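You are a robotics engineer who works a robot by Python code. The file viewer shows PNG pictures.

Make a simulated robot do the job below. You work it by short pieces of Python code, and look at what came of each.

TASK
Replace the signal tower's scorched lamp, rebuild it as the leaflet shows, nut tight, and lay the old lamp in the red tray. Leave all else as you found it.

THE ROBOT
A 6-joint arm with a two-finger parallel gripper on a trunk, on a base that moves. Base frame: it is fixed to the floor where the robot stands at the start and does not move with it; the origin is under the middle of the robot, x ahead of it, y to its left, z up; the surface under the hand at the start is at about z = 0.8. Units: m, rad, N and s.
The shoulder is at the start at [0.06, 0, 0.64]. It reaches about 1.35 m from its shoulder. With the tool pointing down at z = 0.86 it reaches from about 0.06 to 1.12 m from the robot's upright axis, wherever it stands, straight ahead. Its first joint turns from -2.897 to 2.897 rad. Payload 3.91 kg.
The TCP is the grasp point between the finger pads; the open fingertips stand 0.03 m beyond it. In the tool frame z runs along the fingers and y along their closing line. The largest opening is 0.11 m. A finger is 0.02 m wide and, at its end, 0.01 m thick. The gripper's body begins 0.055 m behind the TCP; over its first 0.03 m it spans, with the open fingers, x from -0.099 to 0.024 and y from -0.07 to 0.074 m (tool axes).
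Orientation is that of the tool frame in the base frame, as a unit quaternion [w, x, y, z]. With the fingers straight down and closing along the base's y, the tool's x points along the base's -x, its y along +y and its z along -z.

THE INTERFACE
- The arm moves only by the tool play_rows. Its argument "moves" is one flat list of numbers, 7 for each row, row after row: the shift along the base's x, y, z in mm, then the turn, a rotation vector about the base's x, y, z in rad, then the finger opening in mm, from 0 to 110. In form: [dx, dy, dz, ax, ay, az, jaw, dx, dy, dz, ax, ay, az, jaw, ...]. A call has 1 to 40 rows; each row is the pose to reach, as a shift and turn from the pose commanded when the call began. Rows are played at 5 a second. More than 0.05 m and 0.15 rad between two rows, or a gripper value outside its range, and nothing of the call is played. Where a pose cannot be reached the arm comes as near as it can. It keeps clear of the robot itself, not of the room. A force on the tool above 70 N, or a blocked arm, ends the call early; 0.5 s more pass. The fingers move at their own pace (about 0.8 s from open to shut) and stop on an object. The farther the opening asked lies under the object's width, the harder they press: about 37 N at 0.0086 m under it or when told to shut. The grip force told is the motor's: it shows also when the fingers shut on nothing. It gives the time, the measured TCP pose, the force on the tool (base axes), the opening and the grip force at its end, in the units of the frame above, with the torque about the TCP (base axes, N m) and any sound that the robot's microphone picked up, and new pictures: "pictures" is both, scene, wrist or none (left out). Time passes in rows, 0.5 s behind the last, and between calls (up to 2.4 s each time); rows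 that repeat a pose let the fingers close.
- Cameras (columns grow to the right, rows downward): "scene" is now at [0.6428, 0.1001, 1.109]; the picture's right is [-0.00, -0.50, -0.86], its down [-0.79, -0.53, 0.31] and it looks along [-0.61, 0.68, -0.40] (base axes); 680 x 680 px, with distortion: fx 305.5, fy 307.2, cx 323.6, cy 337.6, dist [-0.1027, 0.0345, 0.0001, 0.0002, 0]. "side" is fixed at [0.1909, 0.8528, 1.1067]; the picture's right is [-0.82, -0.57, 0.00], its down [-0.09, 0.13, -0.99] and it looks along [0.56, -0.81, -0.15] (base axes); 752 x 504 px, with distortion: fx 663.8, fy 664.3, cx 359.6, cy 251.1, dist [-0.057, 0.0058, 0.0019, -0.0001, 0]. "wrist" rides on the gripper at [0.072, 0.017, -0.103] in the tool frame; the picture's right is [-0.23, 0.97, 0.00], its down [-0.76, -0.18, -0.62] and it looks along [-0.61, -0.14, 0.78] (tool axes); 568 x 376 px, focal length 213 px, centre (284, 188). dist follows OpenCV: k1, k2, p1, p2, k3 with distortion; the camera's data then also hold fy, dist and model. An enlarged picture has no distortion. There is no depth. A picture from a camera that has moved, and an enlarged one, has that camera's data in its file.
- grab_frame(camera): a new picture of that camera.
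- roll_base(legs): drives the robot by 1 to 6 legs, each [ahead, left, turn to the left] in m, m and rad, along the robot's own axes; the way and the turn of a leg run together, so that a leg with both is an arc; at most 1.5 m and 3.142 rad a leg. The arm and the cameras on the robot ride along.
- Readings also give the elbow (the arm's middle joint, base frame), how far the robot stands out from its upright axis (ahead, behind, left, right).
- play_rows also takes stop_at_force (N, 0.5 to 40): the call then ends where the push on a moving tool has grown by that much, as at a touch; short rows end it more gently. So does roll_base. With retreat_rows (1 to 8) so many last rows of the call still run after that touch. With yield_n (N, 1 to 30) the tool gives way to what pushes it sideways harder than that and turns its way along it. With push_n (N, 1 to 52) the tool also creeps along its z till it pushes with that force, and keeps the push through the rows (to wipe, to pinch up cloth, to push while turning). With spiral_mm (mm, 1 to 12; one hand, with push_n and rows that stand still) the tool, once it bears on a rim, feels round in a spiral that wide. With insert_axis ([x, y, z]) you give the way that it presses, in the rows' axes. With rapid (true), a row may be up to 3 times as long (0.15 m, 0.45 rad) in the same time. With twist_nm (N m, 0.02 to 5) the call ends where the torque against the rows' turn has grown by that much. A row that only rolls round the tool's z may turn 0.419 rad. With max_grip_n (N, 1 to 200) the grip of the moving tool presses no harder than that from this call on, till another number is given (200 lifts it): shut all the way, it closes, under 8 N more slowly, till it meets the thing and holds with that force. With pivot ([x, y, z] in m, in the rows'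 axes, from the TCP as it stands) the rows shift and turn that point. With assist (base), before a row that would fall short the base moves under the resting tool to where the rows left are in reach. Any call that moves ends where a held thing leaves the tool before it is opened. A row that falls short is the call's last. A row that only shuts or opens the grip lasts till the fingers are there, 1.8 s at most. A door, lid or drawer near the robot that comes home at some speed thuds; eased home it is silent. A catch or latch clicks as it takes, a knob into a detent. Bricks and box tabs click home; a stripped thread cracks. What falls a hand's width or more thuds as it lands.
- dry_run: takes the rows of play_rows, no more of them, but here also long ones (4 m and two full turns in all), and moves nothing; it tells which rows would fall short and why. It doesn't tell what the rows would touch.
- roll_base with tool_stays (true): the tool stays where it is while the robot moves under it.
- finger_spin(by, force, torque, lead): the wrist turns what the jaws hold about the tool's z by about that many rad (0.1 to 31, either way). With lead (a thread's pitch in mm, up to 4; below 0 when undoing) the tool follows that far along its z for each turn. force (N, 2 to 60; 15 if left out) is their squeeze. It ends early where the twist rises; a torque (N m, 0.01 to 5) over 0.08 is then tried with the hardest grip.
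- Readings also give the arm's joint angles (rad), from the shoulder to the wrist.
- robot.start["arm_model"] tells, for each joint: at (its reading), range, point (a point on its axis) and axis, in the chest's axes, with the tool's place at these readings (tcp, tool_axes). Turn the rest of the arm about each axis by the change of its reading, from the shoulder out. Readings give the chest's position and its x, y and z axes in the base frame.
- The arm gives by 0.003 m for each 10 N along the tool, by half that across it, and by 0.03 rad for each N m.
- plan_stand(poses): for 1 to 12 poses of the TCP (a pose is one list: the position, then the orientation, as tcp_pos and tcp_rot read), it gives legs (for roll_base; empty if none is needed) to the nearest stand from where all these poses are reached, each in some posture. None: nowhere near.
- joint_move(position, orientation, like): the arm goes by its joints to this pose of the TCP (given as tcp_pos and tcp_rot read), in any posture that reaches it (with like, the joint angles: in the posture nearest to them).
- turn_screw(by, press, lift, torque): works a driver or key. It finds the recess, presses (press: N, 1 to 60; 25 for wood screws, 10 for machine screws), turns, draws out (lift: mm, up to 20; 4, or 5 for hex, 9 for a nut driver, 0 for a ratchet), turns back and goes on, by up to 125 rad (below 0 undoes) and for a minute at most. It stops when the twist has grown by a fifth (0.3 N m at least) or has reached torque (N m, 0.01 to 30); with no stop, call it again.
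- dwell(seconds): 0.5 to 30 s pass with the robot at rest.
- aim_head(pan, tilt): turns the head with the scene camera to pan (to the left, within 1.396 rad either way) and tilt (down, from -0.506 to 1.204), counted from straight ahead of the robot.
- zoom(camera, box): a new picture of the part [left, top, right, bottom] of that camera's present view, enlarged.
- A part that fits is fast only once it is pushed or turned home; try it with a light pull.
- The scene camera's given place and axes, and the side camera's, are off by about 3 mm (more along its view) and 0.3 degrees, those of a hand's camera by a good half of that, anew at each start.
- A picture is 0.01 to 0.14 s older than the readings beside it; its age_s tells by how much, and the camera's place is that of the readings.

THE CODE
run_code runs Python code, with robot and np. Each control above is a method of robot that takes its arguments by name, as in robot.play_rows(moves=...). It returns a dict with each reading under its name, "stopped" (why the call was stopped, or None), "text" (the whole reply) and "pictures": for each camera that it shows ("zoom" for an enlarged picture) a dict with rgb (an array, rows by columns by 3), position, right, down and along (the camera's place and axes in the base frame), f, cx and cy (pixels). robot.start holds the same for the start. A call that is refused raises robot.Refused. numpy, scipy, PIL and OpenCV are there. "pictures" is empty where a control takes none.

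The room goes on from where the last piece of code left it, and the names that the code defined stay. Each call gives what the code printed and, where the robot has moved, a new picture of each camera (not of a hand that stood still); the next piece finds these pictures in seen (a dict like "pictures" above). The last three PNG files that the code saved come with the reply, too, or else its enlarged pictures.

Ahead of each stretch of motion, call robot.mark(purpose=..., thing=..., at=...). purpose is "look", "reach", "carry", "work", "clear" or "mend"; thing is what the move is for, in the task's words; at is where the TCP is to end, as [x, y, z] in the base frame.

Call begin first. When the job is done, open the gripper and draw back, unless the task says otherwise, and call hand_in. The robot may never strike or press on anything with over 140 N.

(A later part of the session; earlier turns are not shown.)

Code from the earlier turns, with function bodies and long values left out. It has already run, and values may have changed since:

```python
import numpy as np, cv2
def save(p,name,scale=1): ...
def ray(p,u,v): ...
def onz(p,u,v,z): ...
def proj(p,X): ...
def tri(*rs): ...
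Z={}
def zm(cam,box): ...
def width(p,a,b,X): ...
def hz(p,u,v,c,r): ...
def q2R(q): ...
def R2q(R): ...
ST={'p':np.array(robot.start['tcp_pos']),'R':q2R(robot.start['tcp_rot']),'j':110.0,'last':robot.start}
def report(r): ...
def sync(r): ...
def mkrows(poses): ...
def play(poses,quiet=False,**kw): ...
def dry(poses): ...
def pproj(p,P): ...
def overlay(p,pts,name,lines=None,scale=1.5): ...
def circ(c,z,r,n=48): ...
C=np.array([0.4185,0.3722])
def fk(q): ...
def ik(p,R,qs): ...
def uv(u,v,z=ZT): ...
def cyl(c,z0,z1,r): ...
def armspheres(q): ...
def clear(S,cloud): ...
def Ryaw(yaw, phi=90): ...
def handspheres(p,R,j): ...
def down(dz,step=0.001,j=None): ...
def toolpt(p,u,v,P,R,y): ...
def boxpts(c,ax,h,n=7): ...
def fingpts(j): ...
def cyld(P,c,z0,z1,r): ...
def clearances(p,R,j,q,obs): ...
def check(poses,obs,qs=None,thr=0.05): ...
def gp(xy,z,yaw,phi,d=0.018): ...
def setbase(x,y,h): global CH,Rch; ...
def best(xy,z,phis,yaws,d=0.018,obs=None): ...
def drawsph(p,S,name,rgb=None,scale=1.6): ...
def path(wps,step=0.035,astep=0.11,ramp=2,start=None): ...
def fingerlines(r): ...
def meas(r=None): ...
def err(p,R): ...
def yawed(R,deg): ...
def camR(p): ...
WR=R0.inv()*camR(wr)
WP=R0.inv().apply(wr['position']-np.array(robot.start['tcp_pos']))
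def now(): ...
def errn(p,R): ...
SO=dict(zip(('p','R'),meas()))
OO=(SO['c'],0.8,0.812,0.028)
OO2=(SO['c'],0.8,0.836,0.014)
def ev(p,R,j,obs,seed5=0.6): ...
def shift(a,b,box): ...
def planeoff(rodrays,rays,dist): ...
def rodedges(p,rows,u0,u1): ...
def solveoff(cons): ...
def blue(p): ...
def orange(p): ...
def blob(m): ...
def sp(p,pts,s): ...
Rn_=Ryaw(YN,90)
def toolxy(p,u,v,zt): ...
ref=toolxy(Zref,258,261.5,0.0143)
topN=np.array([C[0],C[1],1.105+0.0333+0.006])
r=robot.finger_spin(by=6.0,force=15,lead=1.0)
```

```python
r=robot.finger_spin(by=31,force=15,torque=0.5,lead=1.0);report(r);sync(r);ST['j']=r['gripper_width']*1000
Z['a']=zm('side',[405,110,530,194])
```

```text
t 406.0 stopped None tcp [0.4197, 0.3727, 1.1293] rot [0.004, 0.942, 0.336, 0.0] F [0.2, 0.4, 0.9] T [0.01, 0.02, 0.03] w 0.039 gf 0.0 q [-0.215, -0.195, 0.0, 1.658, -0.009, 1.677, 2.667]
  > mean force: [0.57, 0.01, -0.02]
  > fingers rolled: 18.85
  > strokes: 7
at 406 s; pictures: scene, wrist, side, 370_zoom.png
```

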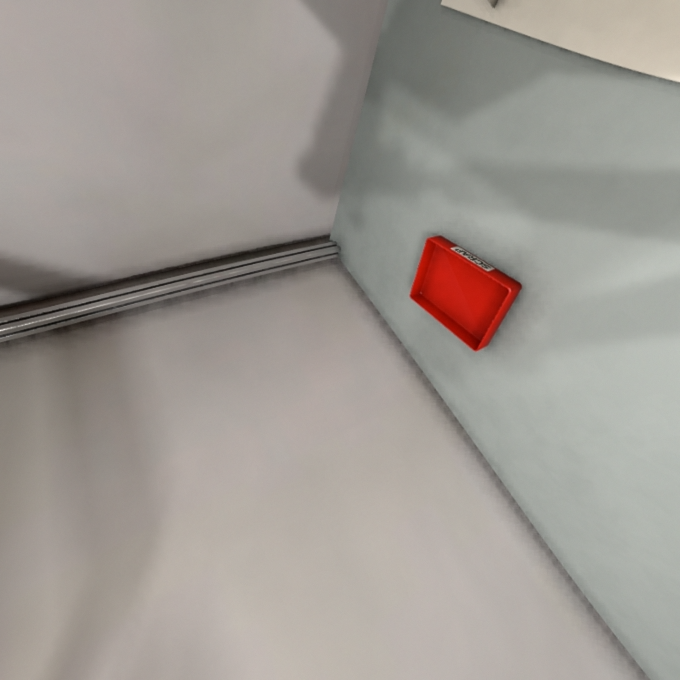

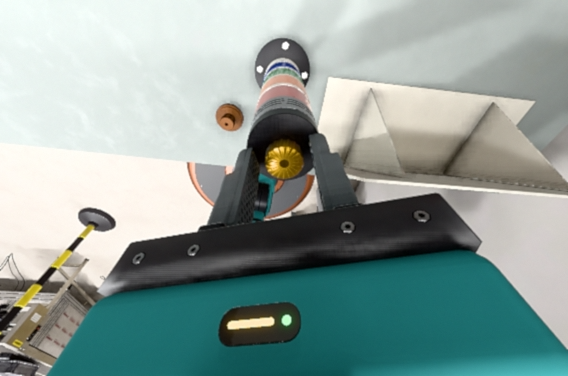

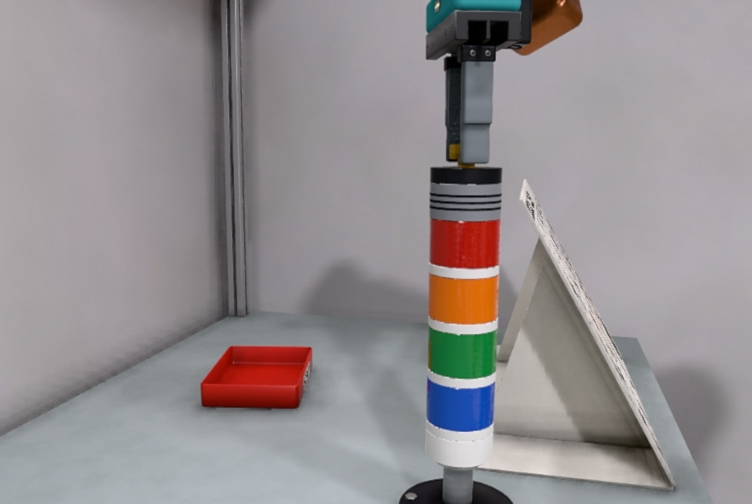

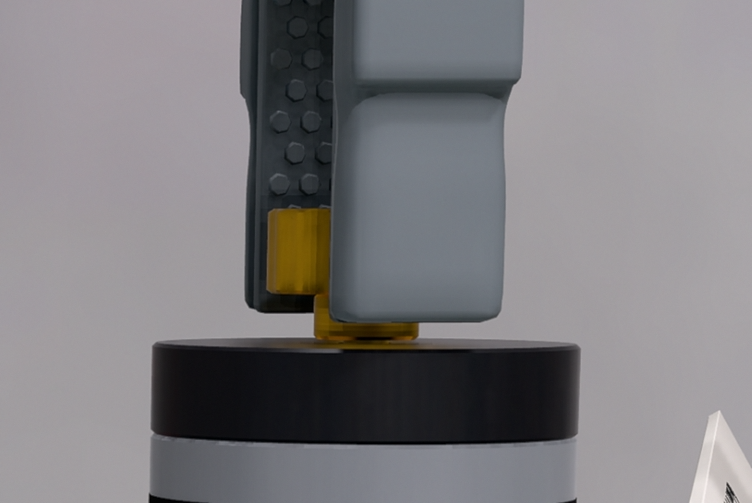

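```python
r=robot.finger_spin(by=6,force=15,torque=0.5,lead=1.0);print(r['text']);sync(r);ST['j']=r['gripper_width']*1000
Z['a']=zm('side',[405,110,530,194])
```

```text
time: 443.0
tcp_pos: [0.4212, 0.3748, 1.1279]
tcp_rot: [0.001, 0.884, 0.467, -0.003]
contact_force: [-0.4, 0.4, -0.4]
mean force: [0.5, 0.03, 0.1]
ft_torque: [-0.04, -0.01, -0.03]
gripper_width: 0.039
grip_force: 0.1
joint angles: [-0.216, -0.19, 0.0, 1.655, -0.005, 1.679, 2.384]
elbow: [-0.109, 0.2611, 1.2312]
robot x, y, heading: [-0.1044, 0.2741, -0.002]
stands out: [0.605, 0.305, 0.305, 0.305]
chest position: [-0.0423, 0.2752, 0.6398]
chest axes: [[1.0, -0.0012, -0.002], [0.0012, 1.0, -0.0002], [0.002, 0.0002, 1.0]]
head pan, tilt: [1.044, 0.66]
fingers rolled: 6.004
strokes: 5
at 443 s; pictures: scene, wrist, side, 373_zoom.png
```

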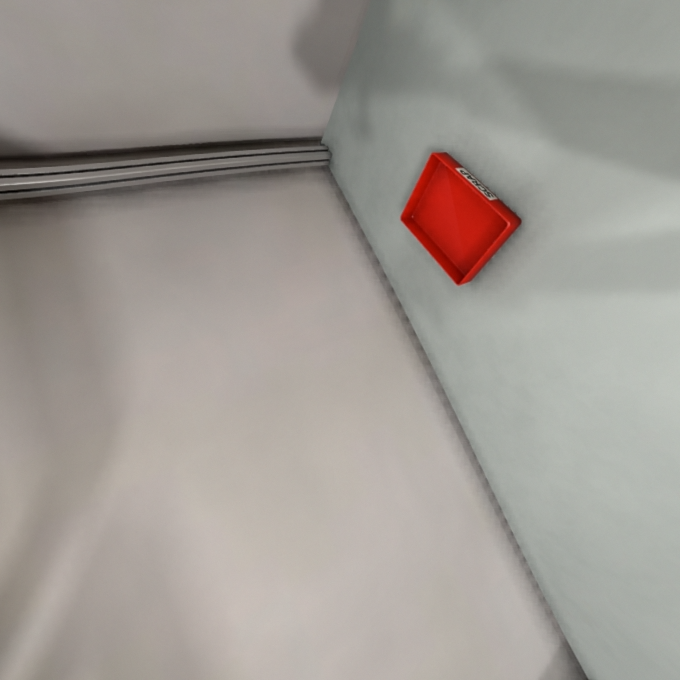

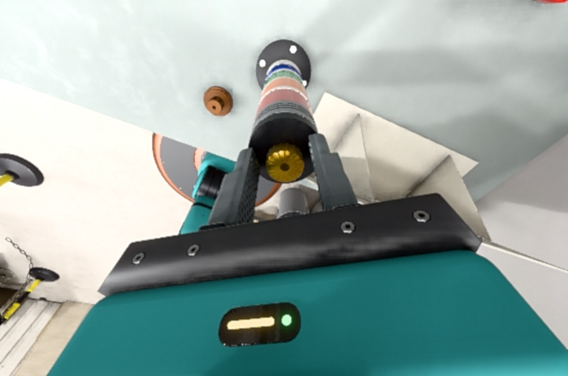

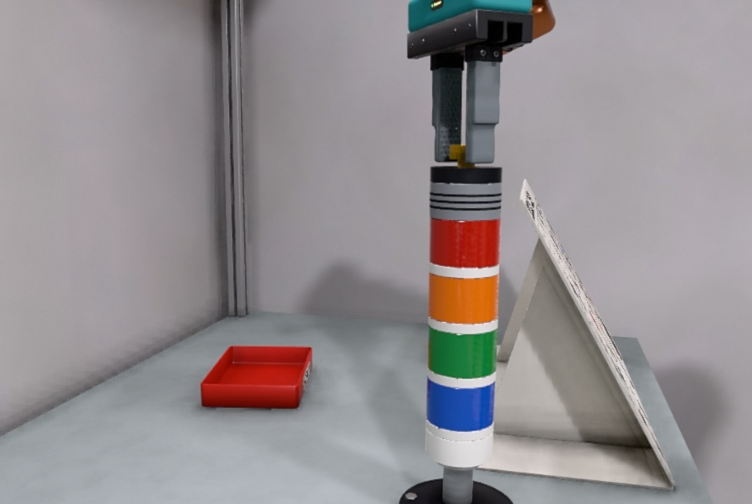

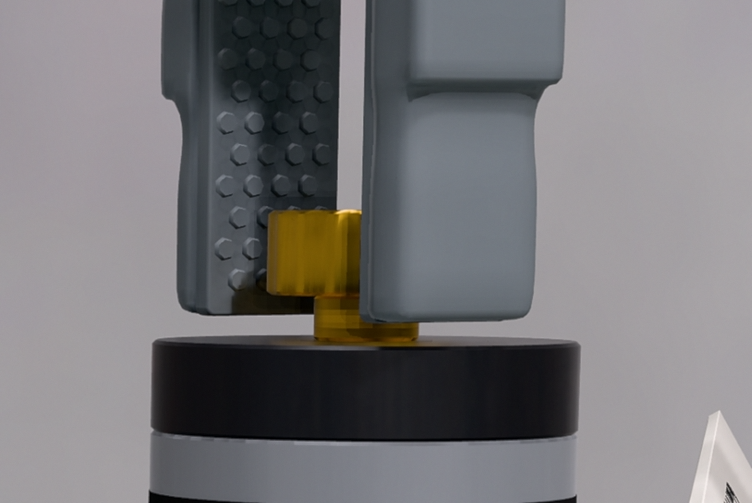

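```python
a=zm('side',[405,130,530,214]);Z['b']=zm('wrist',[220,100,360,193])
save(np.hstack([Z['sn']['rgb'][:,130:370],a['rgb'][:,130:370]]),'cmp.png',2)
def vedges(p,u0,u1):
    g=cv2.GaussianBlur(p['rgb'].astype(np.float32),(0,0),0.8)[:,u0:u1].mean(1);gr=np.linalg.norm(np.gradient(g,axis=0),axis=1)
    return [(round(i+0.5*(gr[i-1]-gr[i+1])/(gr[i-1]-2*gr[i]+gr[i+1]),1),round(float(gr[i]))) for i in range(1,len(gr)-1) if gr[i]>=gr[i-1] and gr[i]>gr[i+1] and gr[i]>12]
for p_ in (Z['sn'],a): print([(float(x),y) for x,y in vedges(p_,280,300)])
save(Z['b'],'b.png',1.5)
```

```text
[(17.899999618530273, 24), (21.899999618530273, 13), (38.099998474121094, 82), (89.5, 40), (174.8000030517578, 20), (217.60000610351562, 33), (232.8000030517578, 49), (323.79998779296875, 68), (388.1000061035156, 68), (403.29998779296875, 61), (427.6000061035156, 59), (442.8999938964844, 62), (467.0, 64), (482.20001220703125, 64)]
[(90.4000015258789, 17), (175.89999389648438, 29), (194.89999389648438, 86), (215.39999389648438, 56), (229.8000030517578, 26), (320.8999938964844, 76), (384.8999938964844, 65), (400.20001220703125, 64), (424.3999938964844, 62), (439.70001220703125, 61), (463.79998779296875, 63), (479.0, 63)]
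at 443 s; pictures: cmp.png, b.png
```

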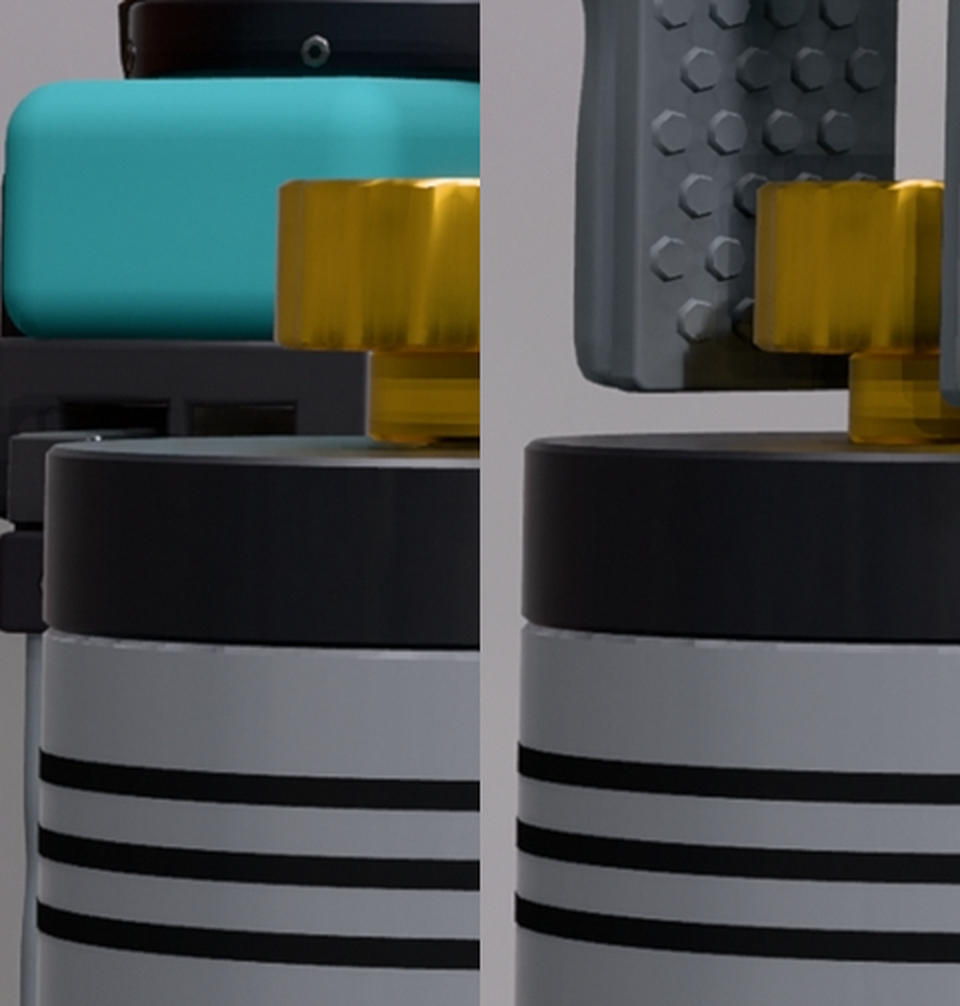

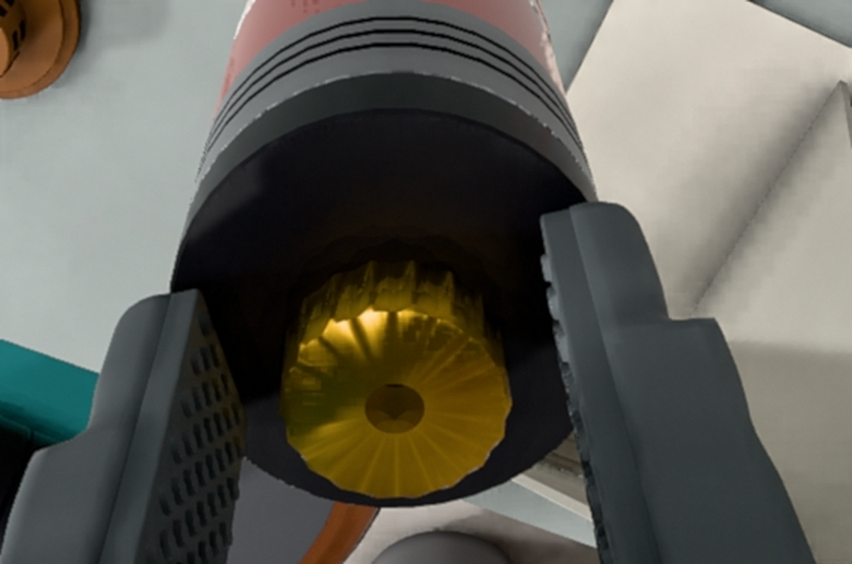

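```python
cur=toolxy(Z['b'],263,272,0.0151);d=ST['R'].apply(np.r_[cur-ref,0]);print(d)
p=ST['p']+[d[0],d[1],0]
r=play([(p,ST['R'],32),(p,ST['R'],0),(p,ST['R'],0),(p,ST['R'],0),(p,ST['R'],0)],max_grip_n=200)
b0=zm('wrist',[220,100,360,193]);R_0=ST['R']
r=play([(p,yawed(R_0,-np.degrees(0.02*(i+1))),0) for i in range(10)],twist_nm=0.45)
b1=zm('wrist',[220,100,360,193])
print('rolled',(meas()[1]*R_0.inv()).as_rotvec())
```

```text
[-1.31168083e-03 -2.31681696e-03  1.63274910e-05]
t 444.3 stopped None tcp [0.4211, 0.3743, 1.1282] rot [0.002, 0.884, 0.467, -0.002] F [4.4, 4.5, 0.3] T [0.08, -0.18, -0.04] w 0.0249 gf 37.4 q [-0.215, -0.192, 0.0, 1.655, -0.003, 1.679, 2.382]
  > mean force: [5.06, 3.46, 0.14]
  > joints allow a turn about the tool's z of: [0.524, -5.236]
t 447.1 stopped None tcp [0.4188, 0.3726, 1.1291] rot [0.002, 0.925, 0.379, -0.002] F [1.6, -0.8, 0.6] T [0.02, 0.0, 0.03] w 0.0241 gf 37.0 q [-0.213, -0.194, 0.0, 1.656, -0.005, 1.679, 2.574]
  > joints allow a turn about the tool's z of: [0.349, -5.585]
rolled [-0.00128277 -0.00313075 -0.19428911]
at 447 s; pictures: scene, wrist, side, 378_zoom.png, 380_zoom.png
```

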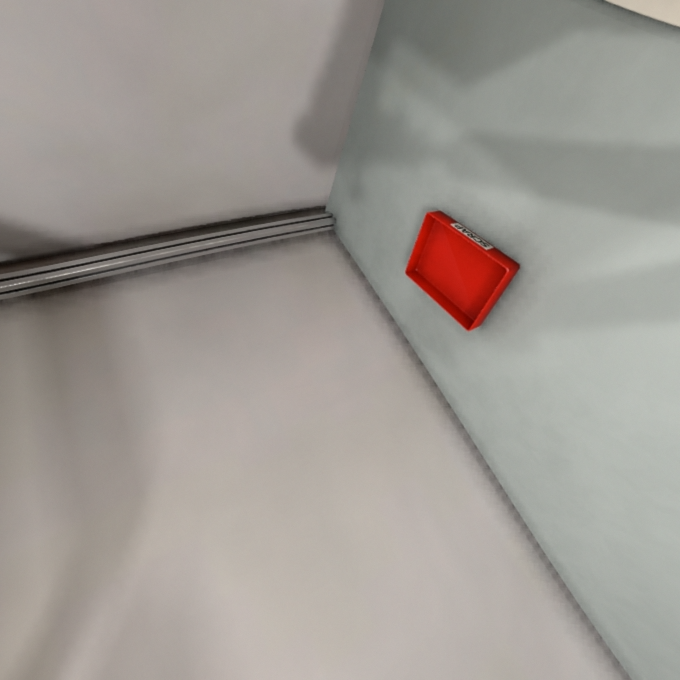

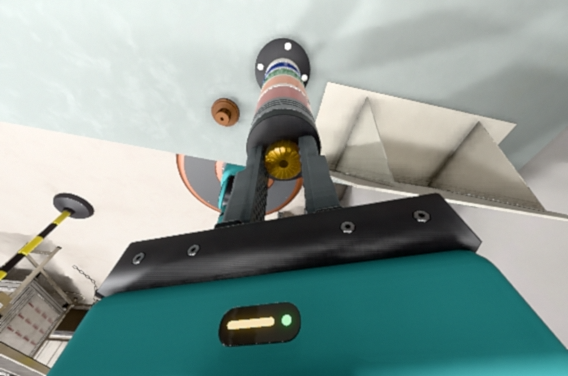

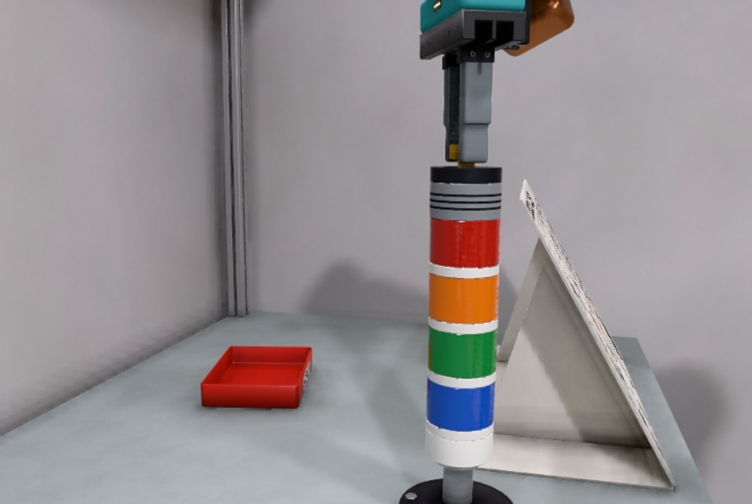

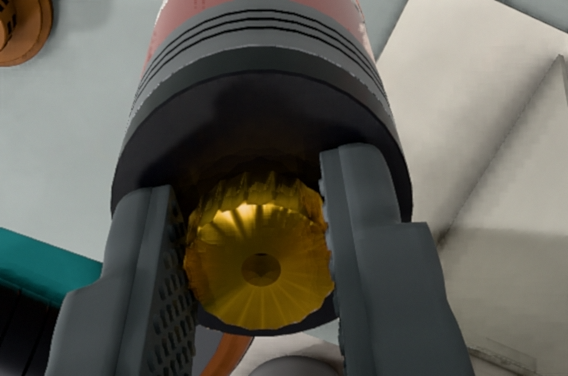

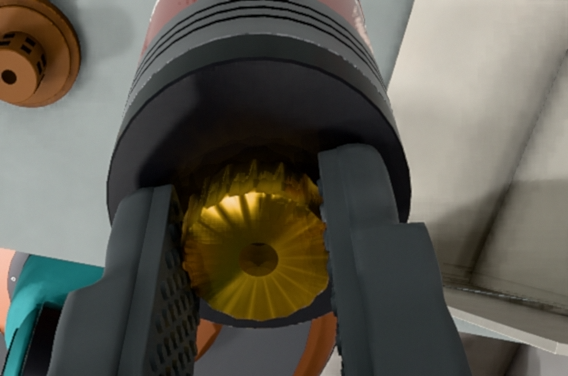

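```python
def topface(p,u,v,zt=0.0155):
    c=toolxy(p,u,v,zt);t=np.linspace(-0.015,0.015,500);X,Y=np.meshgrid(t,t,indexing='ij')
    P=np.stack([c[0]-X,c[1]+Y,np.full_like(X,zt)],-1).reshape(-1,3)-WP;Pc=WR.inv().apply(P)
    mu=(p['f']*Pc[:,0]/Pc[:,2]+p['cx']).reshape(500,500);mv=(p['f']*Pc[:,1]/Pc[:,2]+p['cy']).reshape(500,500)
    return cv2.remap(p['rgb'],mu.astype(np.float32),mv.astype(np.float32),cv2.INTER_CUBIC)
def phase(im):
    g=np.log(im.astype(np.float32).sum(2)+10);a=np.linspace(0,2*np.pi,720,endpoint=False);rr=np.linspace(100,185,30)
    pol=cv2.remap(g,(249.5+np.outer(rr,np.cos(a))).astype(np.float32),(249.5+np.outer(rr,np.sin(a))).astype(np.float32),cv2.INTER_LINEAR).mean(0)
    from scipy.ndimage import gaussian_filter1d
    h=np.abs(pol-gaussian_filter1d(pol,5,mode='wrap'));h=h/(gaussian_filter1d(h,25,mode='wrap')+1e-3)
    F=np.fft.rfft(h);k=12+np.argmax(np.abs(F[12:30]));return k,round(float(-np.angle(F[k])/k),3),round(float(np.abs(F[k])/np.abs(F[12:30]).mean()),1)
t0,t1,t2=topface(Z['b'],263,272),topface(b0,261,270),topface(b1,258.5,259.5)
print(phase(t0),phase(t1),phase(t2))
save(np.clip(np.hstack([t0,t1,t2]).astype(float)*1.7,0,255).astype(np.uint8),'tops.png')
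```

```text
(np.int64(18), 0.03, 3.8) (np.int64(18), 0.022, 3.3) (np.int64(18), -0.16, 3.5)
at 447 s; pictures: tops.png
```

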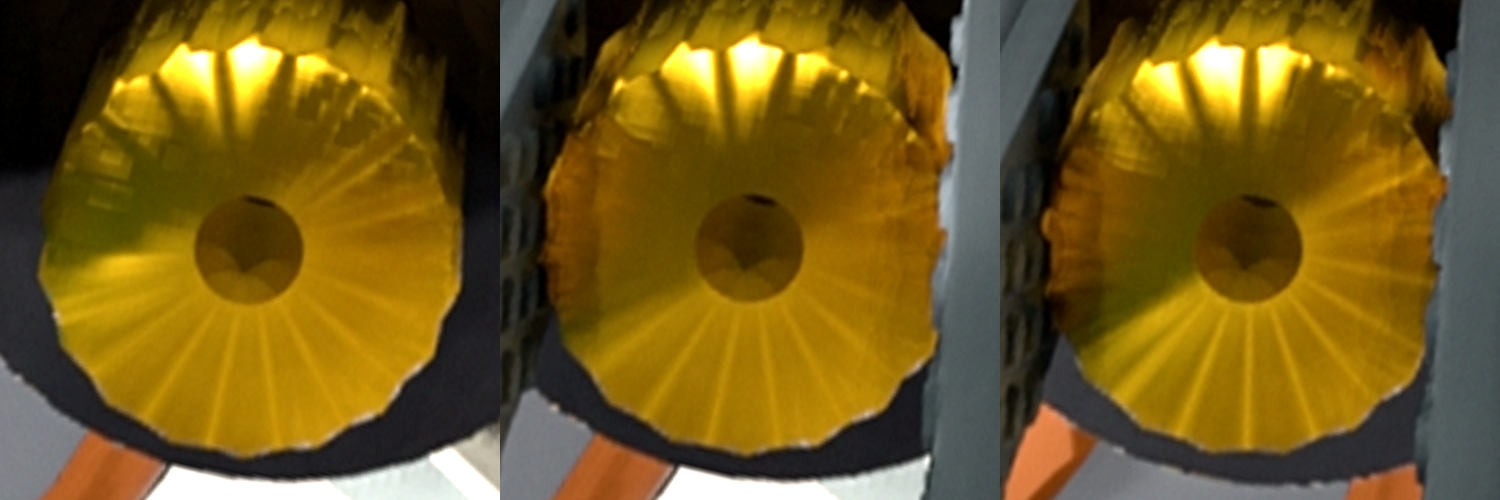

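```python
FULLT=(C,0.8,1.096,.028);NT=(C,1.09,1.114,.0135)
OB={'tower':FULLT,'nut':NT,'foot':(C,0.8,0.812,.052),'O':OO,'O2':OO2}
YO=30;RO_=Ryaw(YO,90);pO=np.r_[SO['c'],0.846]
yaw0=np.degrees(np.arctan2(*(-ST['R'].apply([1,0,0]))[[1,0]]));print(yaw0)
p=ST['p']
ps=path([(p+[0,0,0.04],Ryaw(yaw0+8),48),([0.37,0.42,1.19],Ryaw(-60),48),([0.30,0.445,1.10],Ryaw(10),48),(pO+[-0.004,0.006,0.14],RO_,48),(pO+[0,0,0.035],RO_,48)],step=0.036,astep=0.135,start=(p,ST['R'],46))
q=check(ps,OB);dry(ps)
X=[onz(seen['scene'],*a,0.832) for a in [(428,212),(519,266),(473,330),(406,272)]];print(np.round(X,3),np.mean(X,0))
TRc=np.array([0.770,0.231]);pT=np.r_[TRc,0.849]
ps2=path([(pO+[0,0.004,0.04],None,0),(uv(0.53,0.38,0.92),None,0),(uv(0.75,0.31,0.97),None,0),(uv(0.81,0.12,1.0),None,0),(pT+[0,0.004,0.09],None,0),(pT+[0,0,0.008],None,0)],step=0.022,ramp=3,start=(pO,RO_,0))
check(ps2,{k:v for k,v in OB.items() if k[0]!='O'},q,thr=0.07)
```

```text
-135.7657265853998
rows 28 ikerr 0.0000 {'hand-tower': (0.04, 27), 'fing-tower': (0.013, 0), 'fing-nut': (0.009, 0), 'fing-O': (0.039, 27), 'fing-O2': (0.018, 27)} qend [-0.43 -0.36  0.    2.24  0.    1.26 -0.09] min|q5| 1.26 max dq 0.13
every row is in reach
[[0.765 0.134 0.832]
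 [0.667 0.267 0.832]
 [0.771 0.328 0.832]
 [0.862 0.195 0.832]] [0.76625904 0.23093002 0.832     ]
rows 43 ikerr 0.0000 {'arm-leaf': (0.032, 42), 'fing-table': (0.021, 0), 'arm-tower': (0.06, 0), 'hand-tower': (0.039, 3), 'arm-nut': (0.062, 27)} qend [ 0.05  0.4   0.    1.45 -0.    1.29 -0.58] min|q5| 1.20 max dq 0.05
at 447 s; pictures: scene, wrist, side
```

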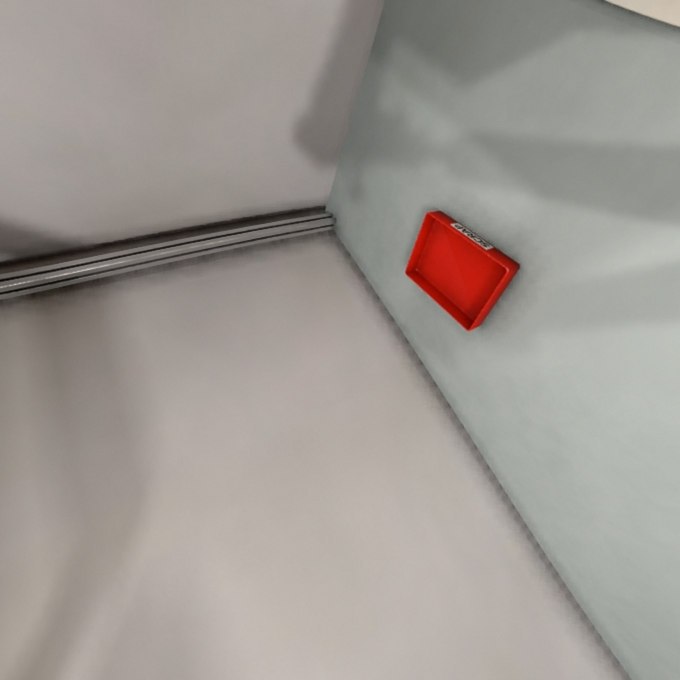

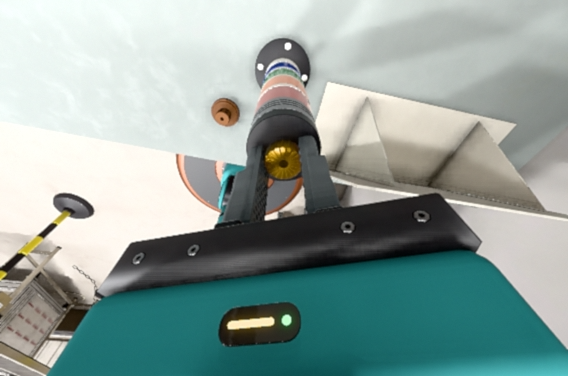

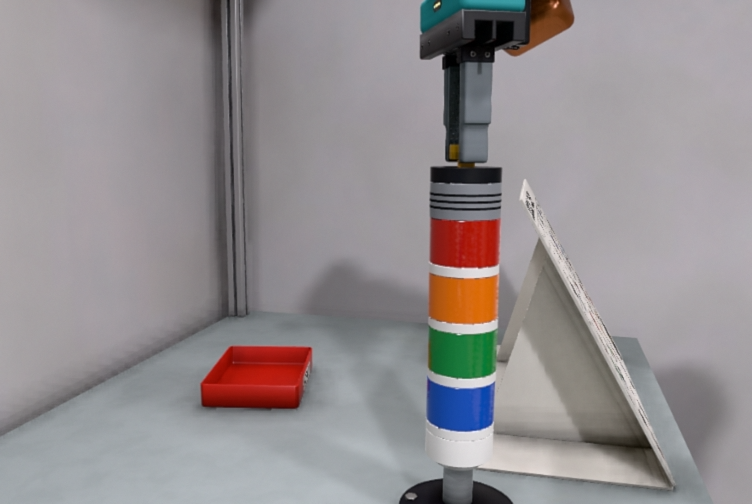

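```python
robot.mark(purpose='clear',thing='nut',at=(p+[0,0,0.04]).tolist())
r=play([(ST['p'],ST['R'],46)],quiet=True)
robot.mark(purpose='reach',thing='scorched lamp',at=pO.tolist())
r=play(ps);err(ST['p'],ST['R']);pn,Rn=errn(ST['p'],ST['R'])
Z['b']=zm('wrist',[220,80,360,193])
overlay(Z['b'],[],'ob.png',fingerlines(r)+[circ(SO['c'],0.838,.013),circ(SO['c'],0.808,.028)],2)
```

```text
t 453.7 stopped None tcp [0.2922, 0.4324, 0.881] rot [-0.002, -0.258, 0.966, 0.001] F [-0.2, 1.0, -0.1] T [-0.01, -0.01, 0.01] w 0.0468 gf 0.1 q [-0.44, -0.36, 0.0, 2.241, 0.002, 1.262, -0.086]
  > joints allow a turn about the tool's z of: [2.967, -2.793]
err mm [-1.8  0.5  0. ] rot mrad [ 0.9  4.4 -1.6]
now [0.293  0.4303 0.8809] err mm [-1.  -1.6 -0.1] rot mrad [ 2.   1.3 -1.7]
at 454 s; pictures: scene, wrist, side, ob.png
```

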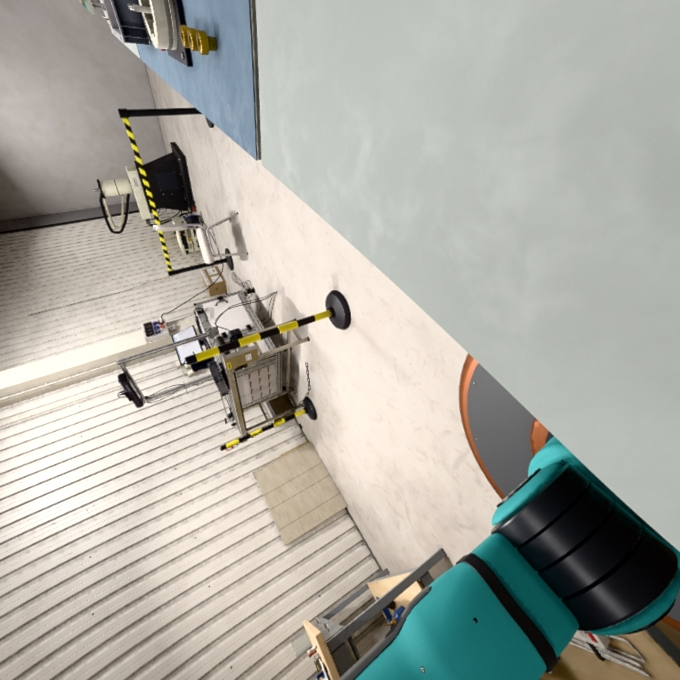

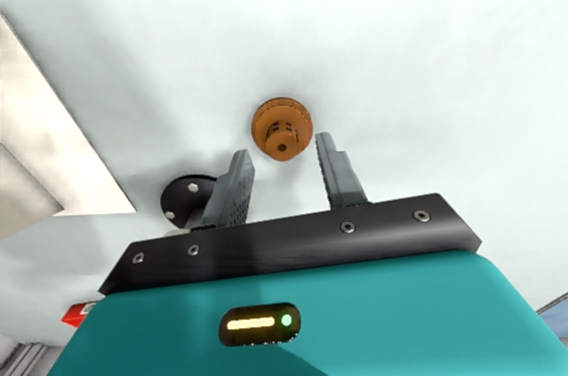

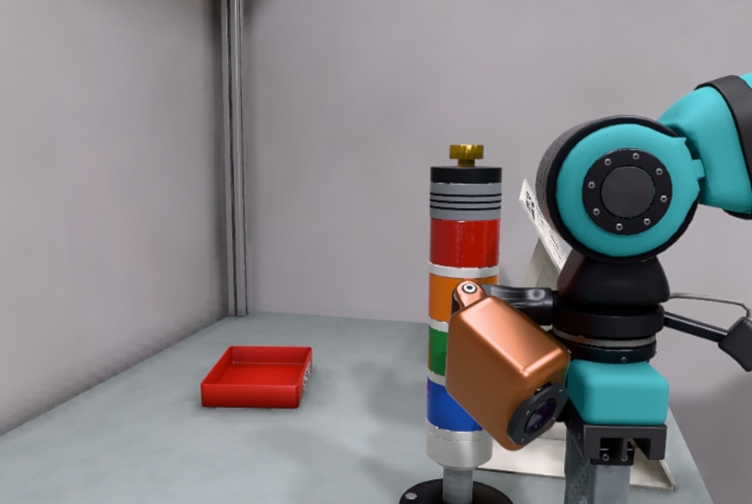

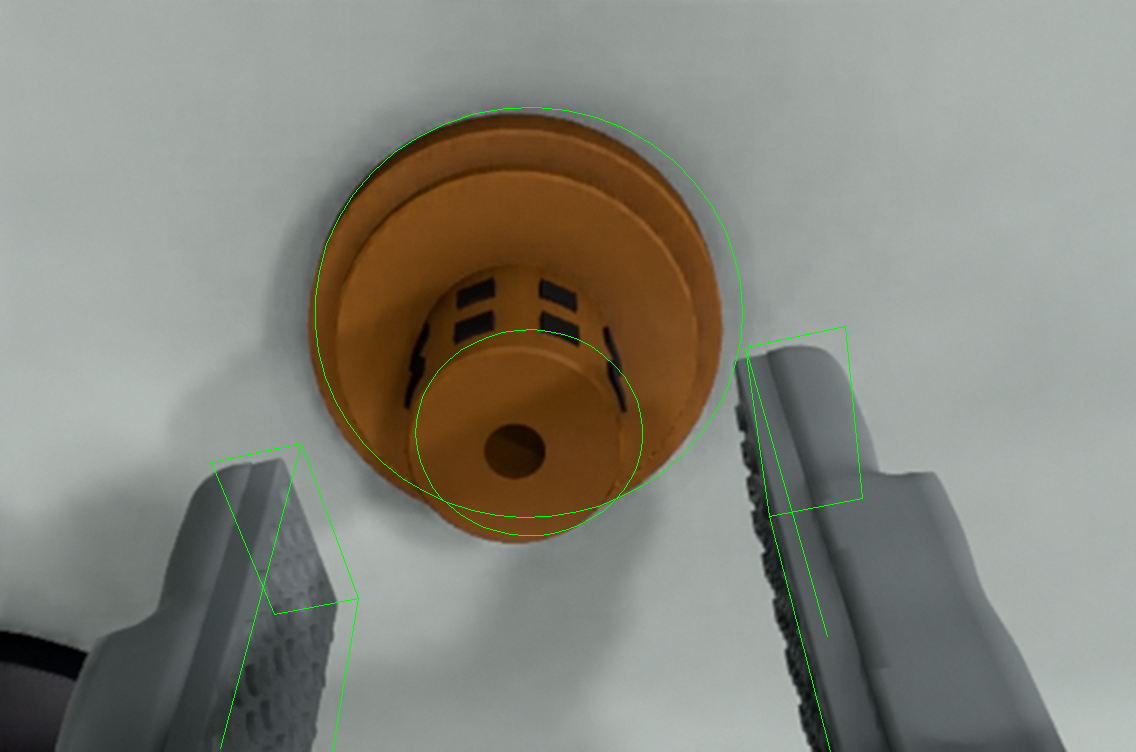

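```python
cur=toolxy(Z['b'],257.5,225.5,0.881-0.838);d=ST['R'].apply(np.r_[cur-ref,0]);print(d)
tg=ST['p']+[d[0],d[1],-0.035]
r=play(path([(tg,None,38)],step=0.011,ramp=2))
robot.mark(purpose='carry',thing='scorched lamp',at=pT.tolist())
r=play([(ST['p'],ST['R'],0)],max_grip_n=35);GO=meas()[0]
a=zm('wrist',[220,80,360,193])
p=ST['p']
ps2=path([(p+[0,0.006,0.035],None,0),(uv(0.53,0.385,0.905),None,0),(uv(0.75,0.315,0.96),None,0),(uv(0.81,0.13,0.99),None,0),(pT+[0,0.002,0.075],None,0)],step=0.0215,ramp=3);print(len(ps2))
check(ps2,{k:v for k,v in OB.items() if k[0]!='O'},thr=0.07)
r=play(ps2);err(ST['p'],ST['R'])
Z['b']=zm('wrist',[150,30,420,210]);Z['a']=zm('side',[150,230,390,430])
```

```text
[ 0.00302624 -0.00038372  0.        ]
t 455.3 stopped None tcp [0.296, 0.4318, 0.8475] rot [0.001, -0.259, 0.966, 0.002] F [-0.2, -0.3, 0.0] T [-0.03, -0.02, 0.0] w 0.0375 gf 0.0 q [-0.435, -0.339, 0.0, 2.292, 0.003, 1.185, -0.091]
  > joints allow a turn about the tool's z of: [2.967, -2.793]
t 455.9 stopped None tcp [0.296, 0.4315, 0.8473] rot [0.001, -0.259, 0.966, 0.002] F [0.9, -0.9, 1.1] T [0.02, -0.04, -0.01] w 0.0246 gf 36.8 q [-0.433, -0.339, 0.0, 2.292, 0.003, 1.185, -0.093]
  > mean force: [0.02, 0.03, 0.1]
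  > joints allow a turn about the tool's z of: [2.967, -2.793]
40
rows 40 ikerr 0.0000 {'arm-leaf': (0.058, 39), 'fing-table': (0.021, 0), 'arm-tower': (0.057, 0), 'hand-tower': (0.037, 1), 'arm-nut': (0.057, 27)} qend [ 0.05  0.38  0.    1.35 -0.    1.41 -0.58] min|q5| 1.19 max dq 0.05
t 464.4 stopped None tcp [0.7693, 0.2334, 0.9241] rot [0.001, -0.259, 0.966, 0.003] F [-0.5, -0.7, -0.9] T [0.02, 0.0, -0.03] w 0.0246 gf 36.8 q [0.051, 0.375, 0.0, 1.353, 0.005, 1.41, -0.578]
  > joints allow a turn about the tool's z of: [3.491, -2.443]
err mm [-0.7  0.4  0.1] rot mrad [ 6.3 -0.4  0.3]
at 464 s; pictures: scene, wrist, side, 391_zoom.png, 393_zoom.png, 394_zoom.png
```

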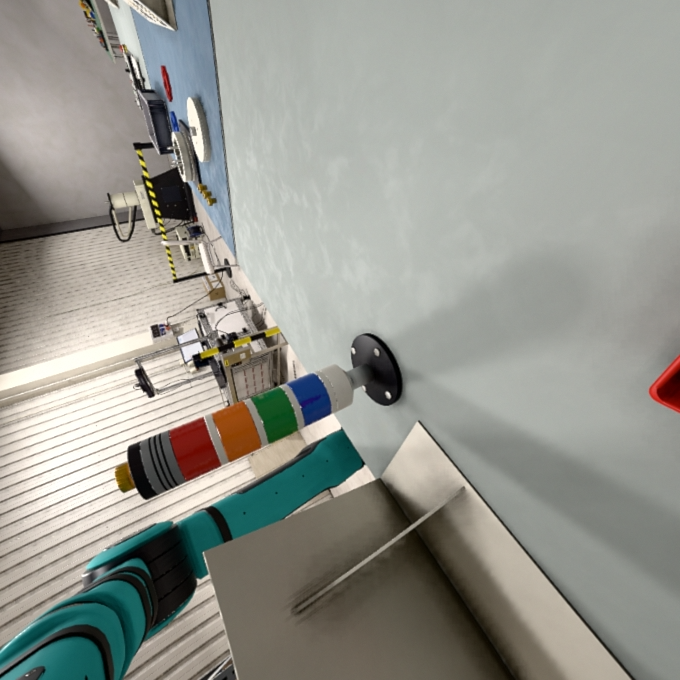

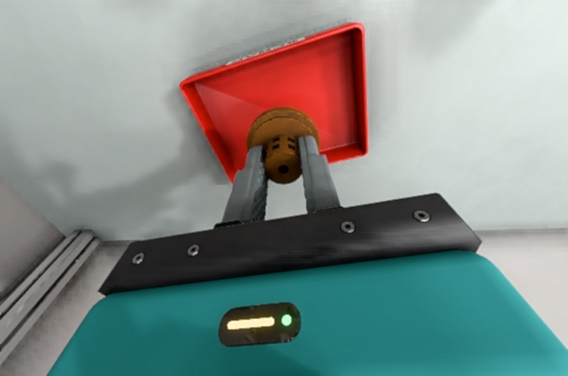

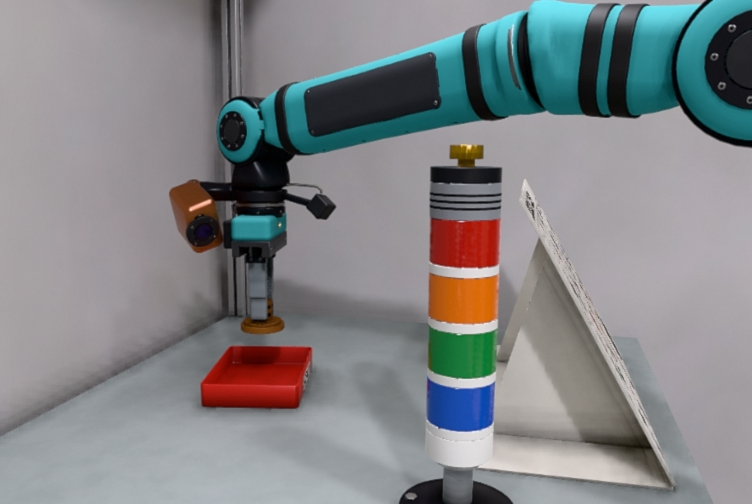

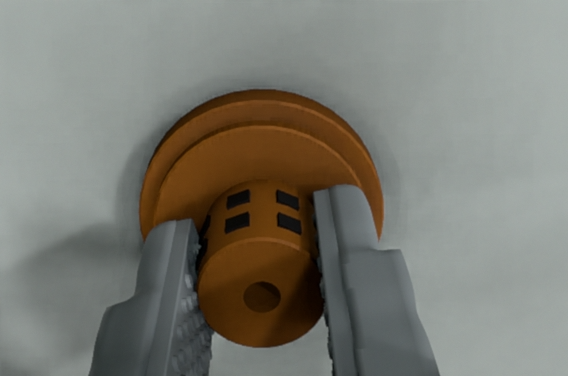

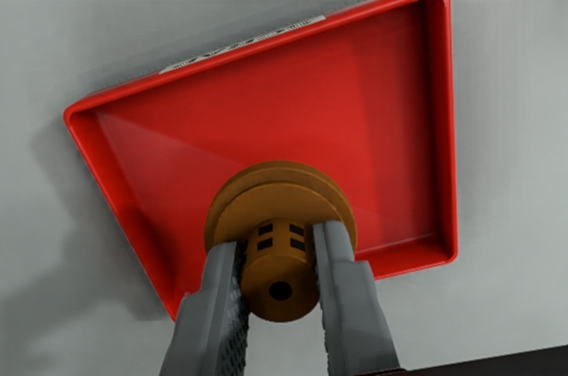

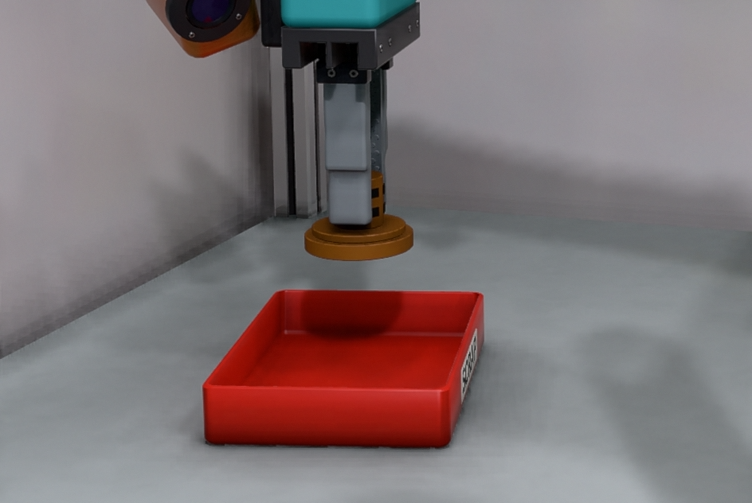

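```python
print(ST['p'], ST['j'])
r=play(path([([0.770,0.231,0.858],None,0)],step=0.018,ramp=2))
r=play(down(0.014),stop_at_force=3)
print(r['text'] if isinstance(r,dict) and 'text' in r else r)
```

```text
[0.77  0.233 0.924] 0.0
t 466.1 stopped None tcp [0.7696, 0.2306, 0.8583] rot [0.001, -0.259, 0.966, 0.003] F [0.2, 0.3, -1.2] T [0.03, 0.04, 0.01] w 0.0246 gf 36.7 q [0.054, 0.391, 0.0, 1.45, 0.005, 1.297, -0.581]
  > joints allow a turn about the tool's z of: [3.491, -2.269]
t 468.9 stopped stopped in row 11: the force on the tool changed by as much as was asked; the commanded pose now lies on the row's line, as far along as the tool got tcp [0.7694, 0.2327, 0.8504] rot [0.001, -0.259, 0.966, 0.002] F [0.7, 0.6, 0.9] T [-0.06, -0.04, -0.01] w 0.0246 gf 37.0 q [0.052, 0.393, 0.0, 1.463, 0.003, 1.281, -0.579]
  > joints allow a turn about the tool's z of: [3.491, -2.269]
  > stopped in row 11: the force on the tool changed by as much as was asked; the commanded pose now lies on the row's line, as far along as the tool got
time: 468.9
tcp_pos: [0.7694, 0.2327, 0.8504]
tcp_rot: [0.001, -0.259, 0.966, 0.002]
contact_force: [0.7, 0.6, 0.9]
ft_torque: [-0.06, -0.04, -0.01]
gripper_width: 0.0246
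grip_force: 37.0
joint angles: [0.052, 0.393, 0.0, 1.463, 0.003, 1.281, -0.579]
elbow: [0.2271, 0.2596, 1.1712]
joints allow a turn about the tool's z of: [3.491, -2.269]
robot x, y, heading: [-0.1043, 0.2741, -0.002]
stands out: [0.955, 0.305, 0.305, 0.305]
chest position: [-0.0396, 0.2744, 0.6399]
chest axes: [[1.0, -0.0012, -0.0048], [0.0012, 1.0, 0.0002], [0.0048, -0.0002, 1.0]]
head pan, tilt: [1.044, 0.66]
stopped in row 11: the force on the tool changed by as much as was asked; the commanded pose now lies on the row's line, as far along as the tool got
at 469 s; pictures: scene, wrist, side
```

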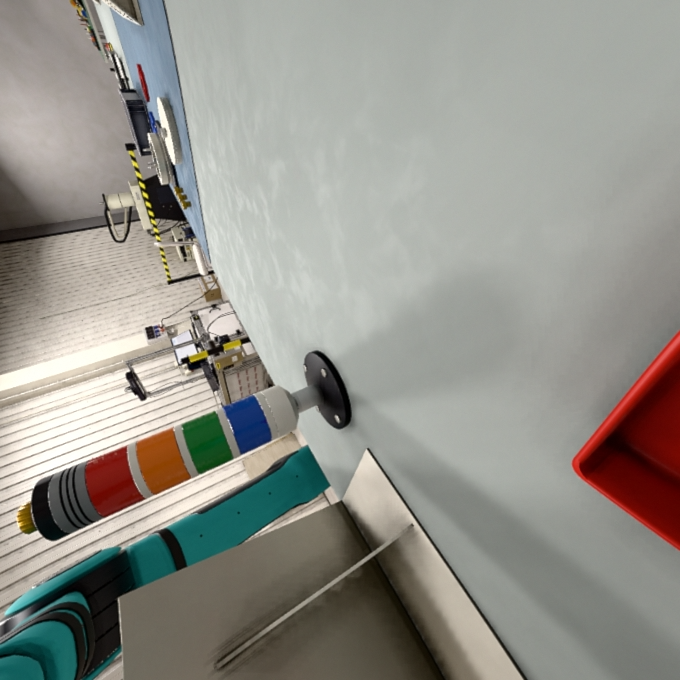

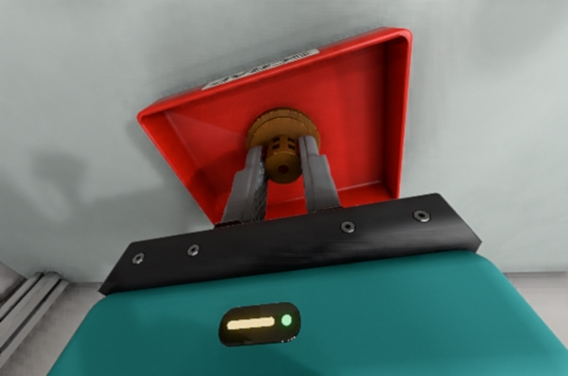

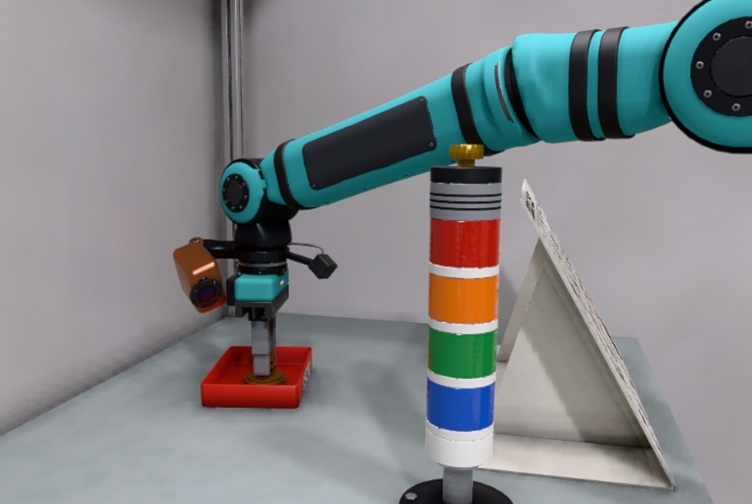

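```python
robot.mark(purpose='clear',thing='scorched lamp',at=[0.770,0.232,1.02])
r=play([(ST['p'],ST['R'],48)])
p0=np.array(ST['p'])
r=play(path([([p0[0],p0[1],0.92],None,48),([p0[0],p0[1],1.02],None,80)],step=0.025,ramp=2))
```

```text
t 470.1 stopped None tcp [0.7697, 0.2327, 0.8505] rot [0.001, -0.259, 0.966, 0.002] F [-0.2, 0.1, -0.3] T [0.01, -0.02, 0.0] w 0.0473 gf 0.0 q [0.052, 0.394, 0.0, 1.461, 0.003, 1.283, -0.579]
  > mean force: [0.08, 0.1, 0.16]
  > joints allow a turn about the tool's z of: [3.491, -2.269]
t 472.5 stopped None tcp [0.7681, 0.2309, 1.0201] rot [0.001, -0.259, 0.966, 0.003] F [-0.5, -0.4, -0.5] T [-0.01, 0.0, 0.01] w 0.0827 gf 0.1 q [0.054, 0.377, 0.0, 1.176, 0.005, 1.585, -0.579]
  > joints allow a turn about the tool's z of: [3.491, -2.269]
at 473 s; pictures: scene, wrist, side
```

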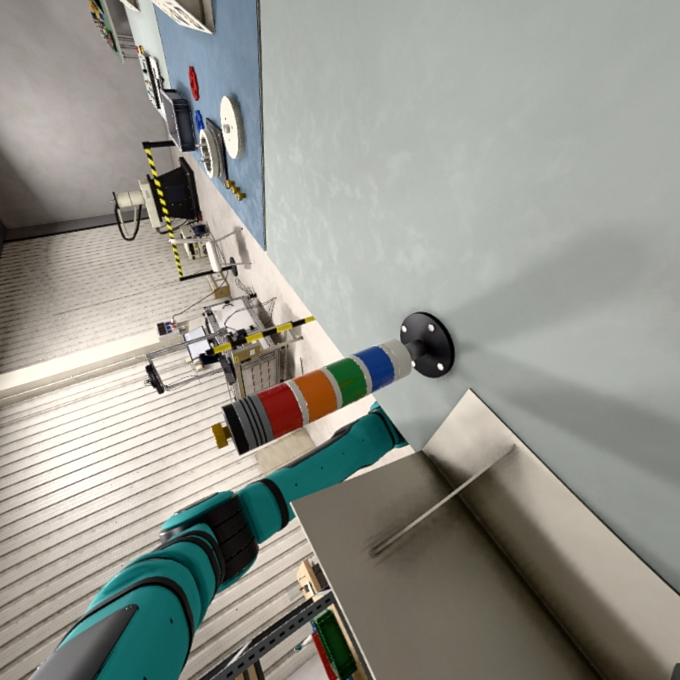

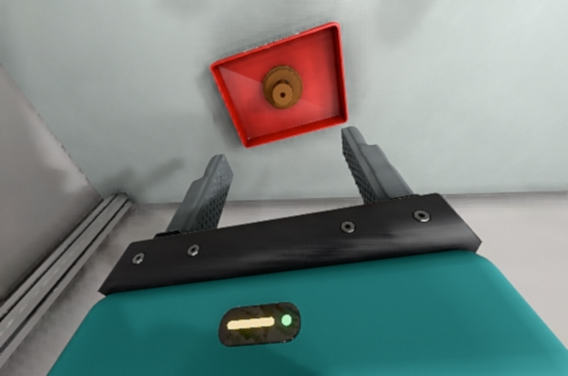

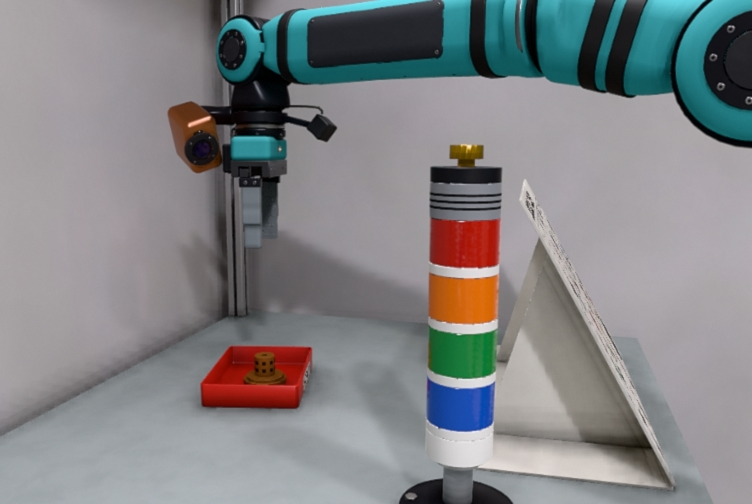

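```python
from PIL import Image
a=robot.start['pictures']['side']['rgb']; b=seen['side']['rgb']
Image.fromarray(np.vstack([a,b]).astype(np.uint8)).save('cmp.png')
z=robot.zoom(camera='side',box=[340,130,600,330]); Image.fromarray(z['pictures']['zoom']['rgb'].astype(np.uint8)).save('top.png')
z=robot.zoom(camera='side',box=[340,304,600,504]); Image.fromarray(z['pictures']['zoom']['rgb'].astype(np.uint8)).save('bot.png')
```

```text
at 473 s; pictures: cmp.png, top.png, bot.png
```

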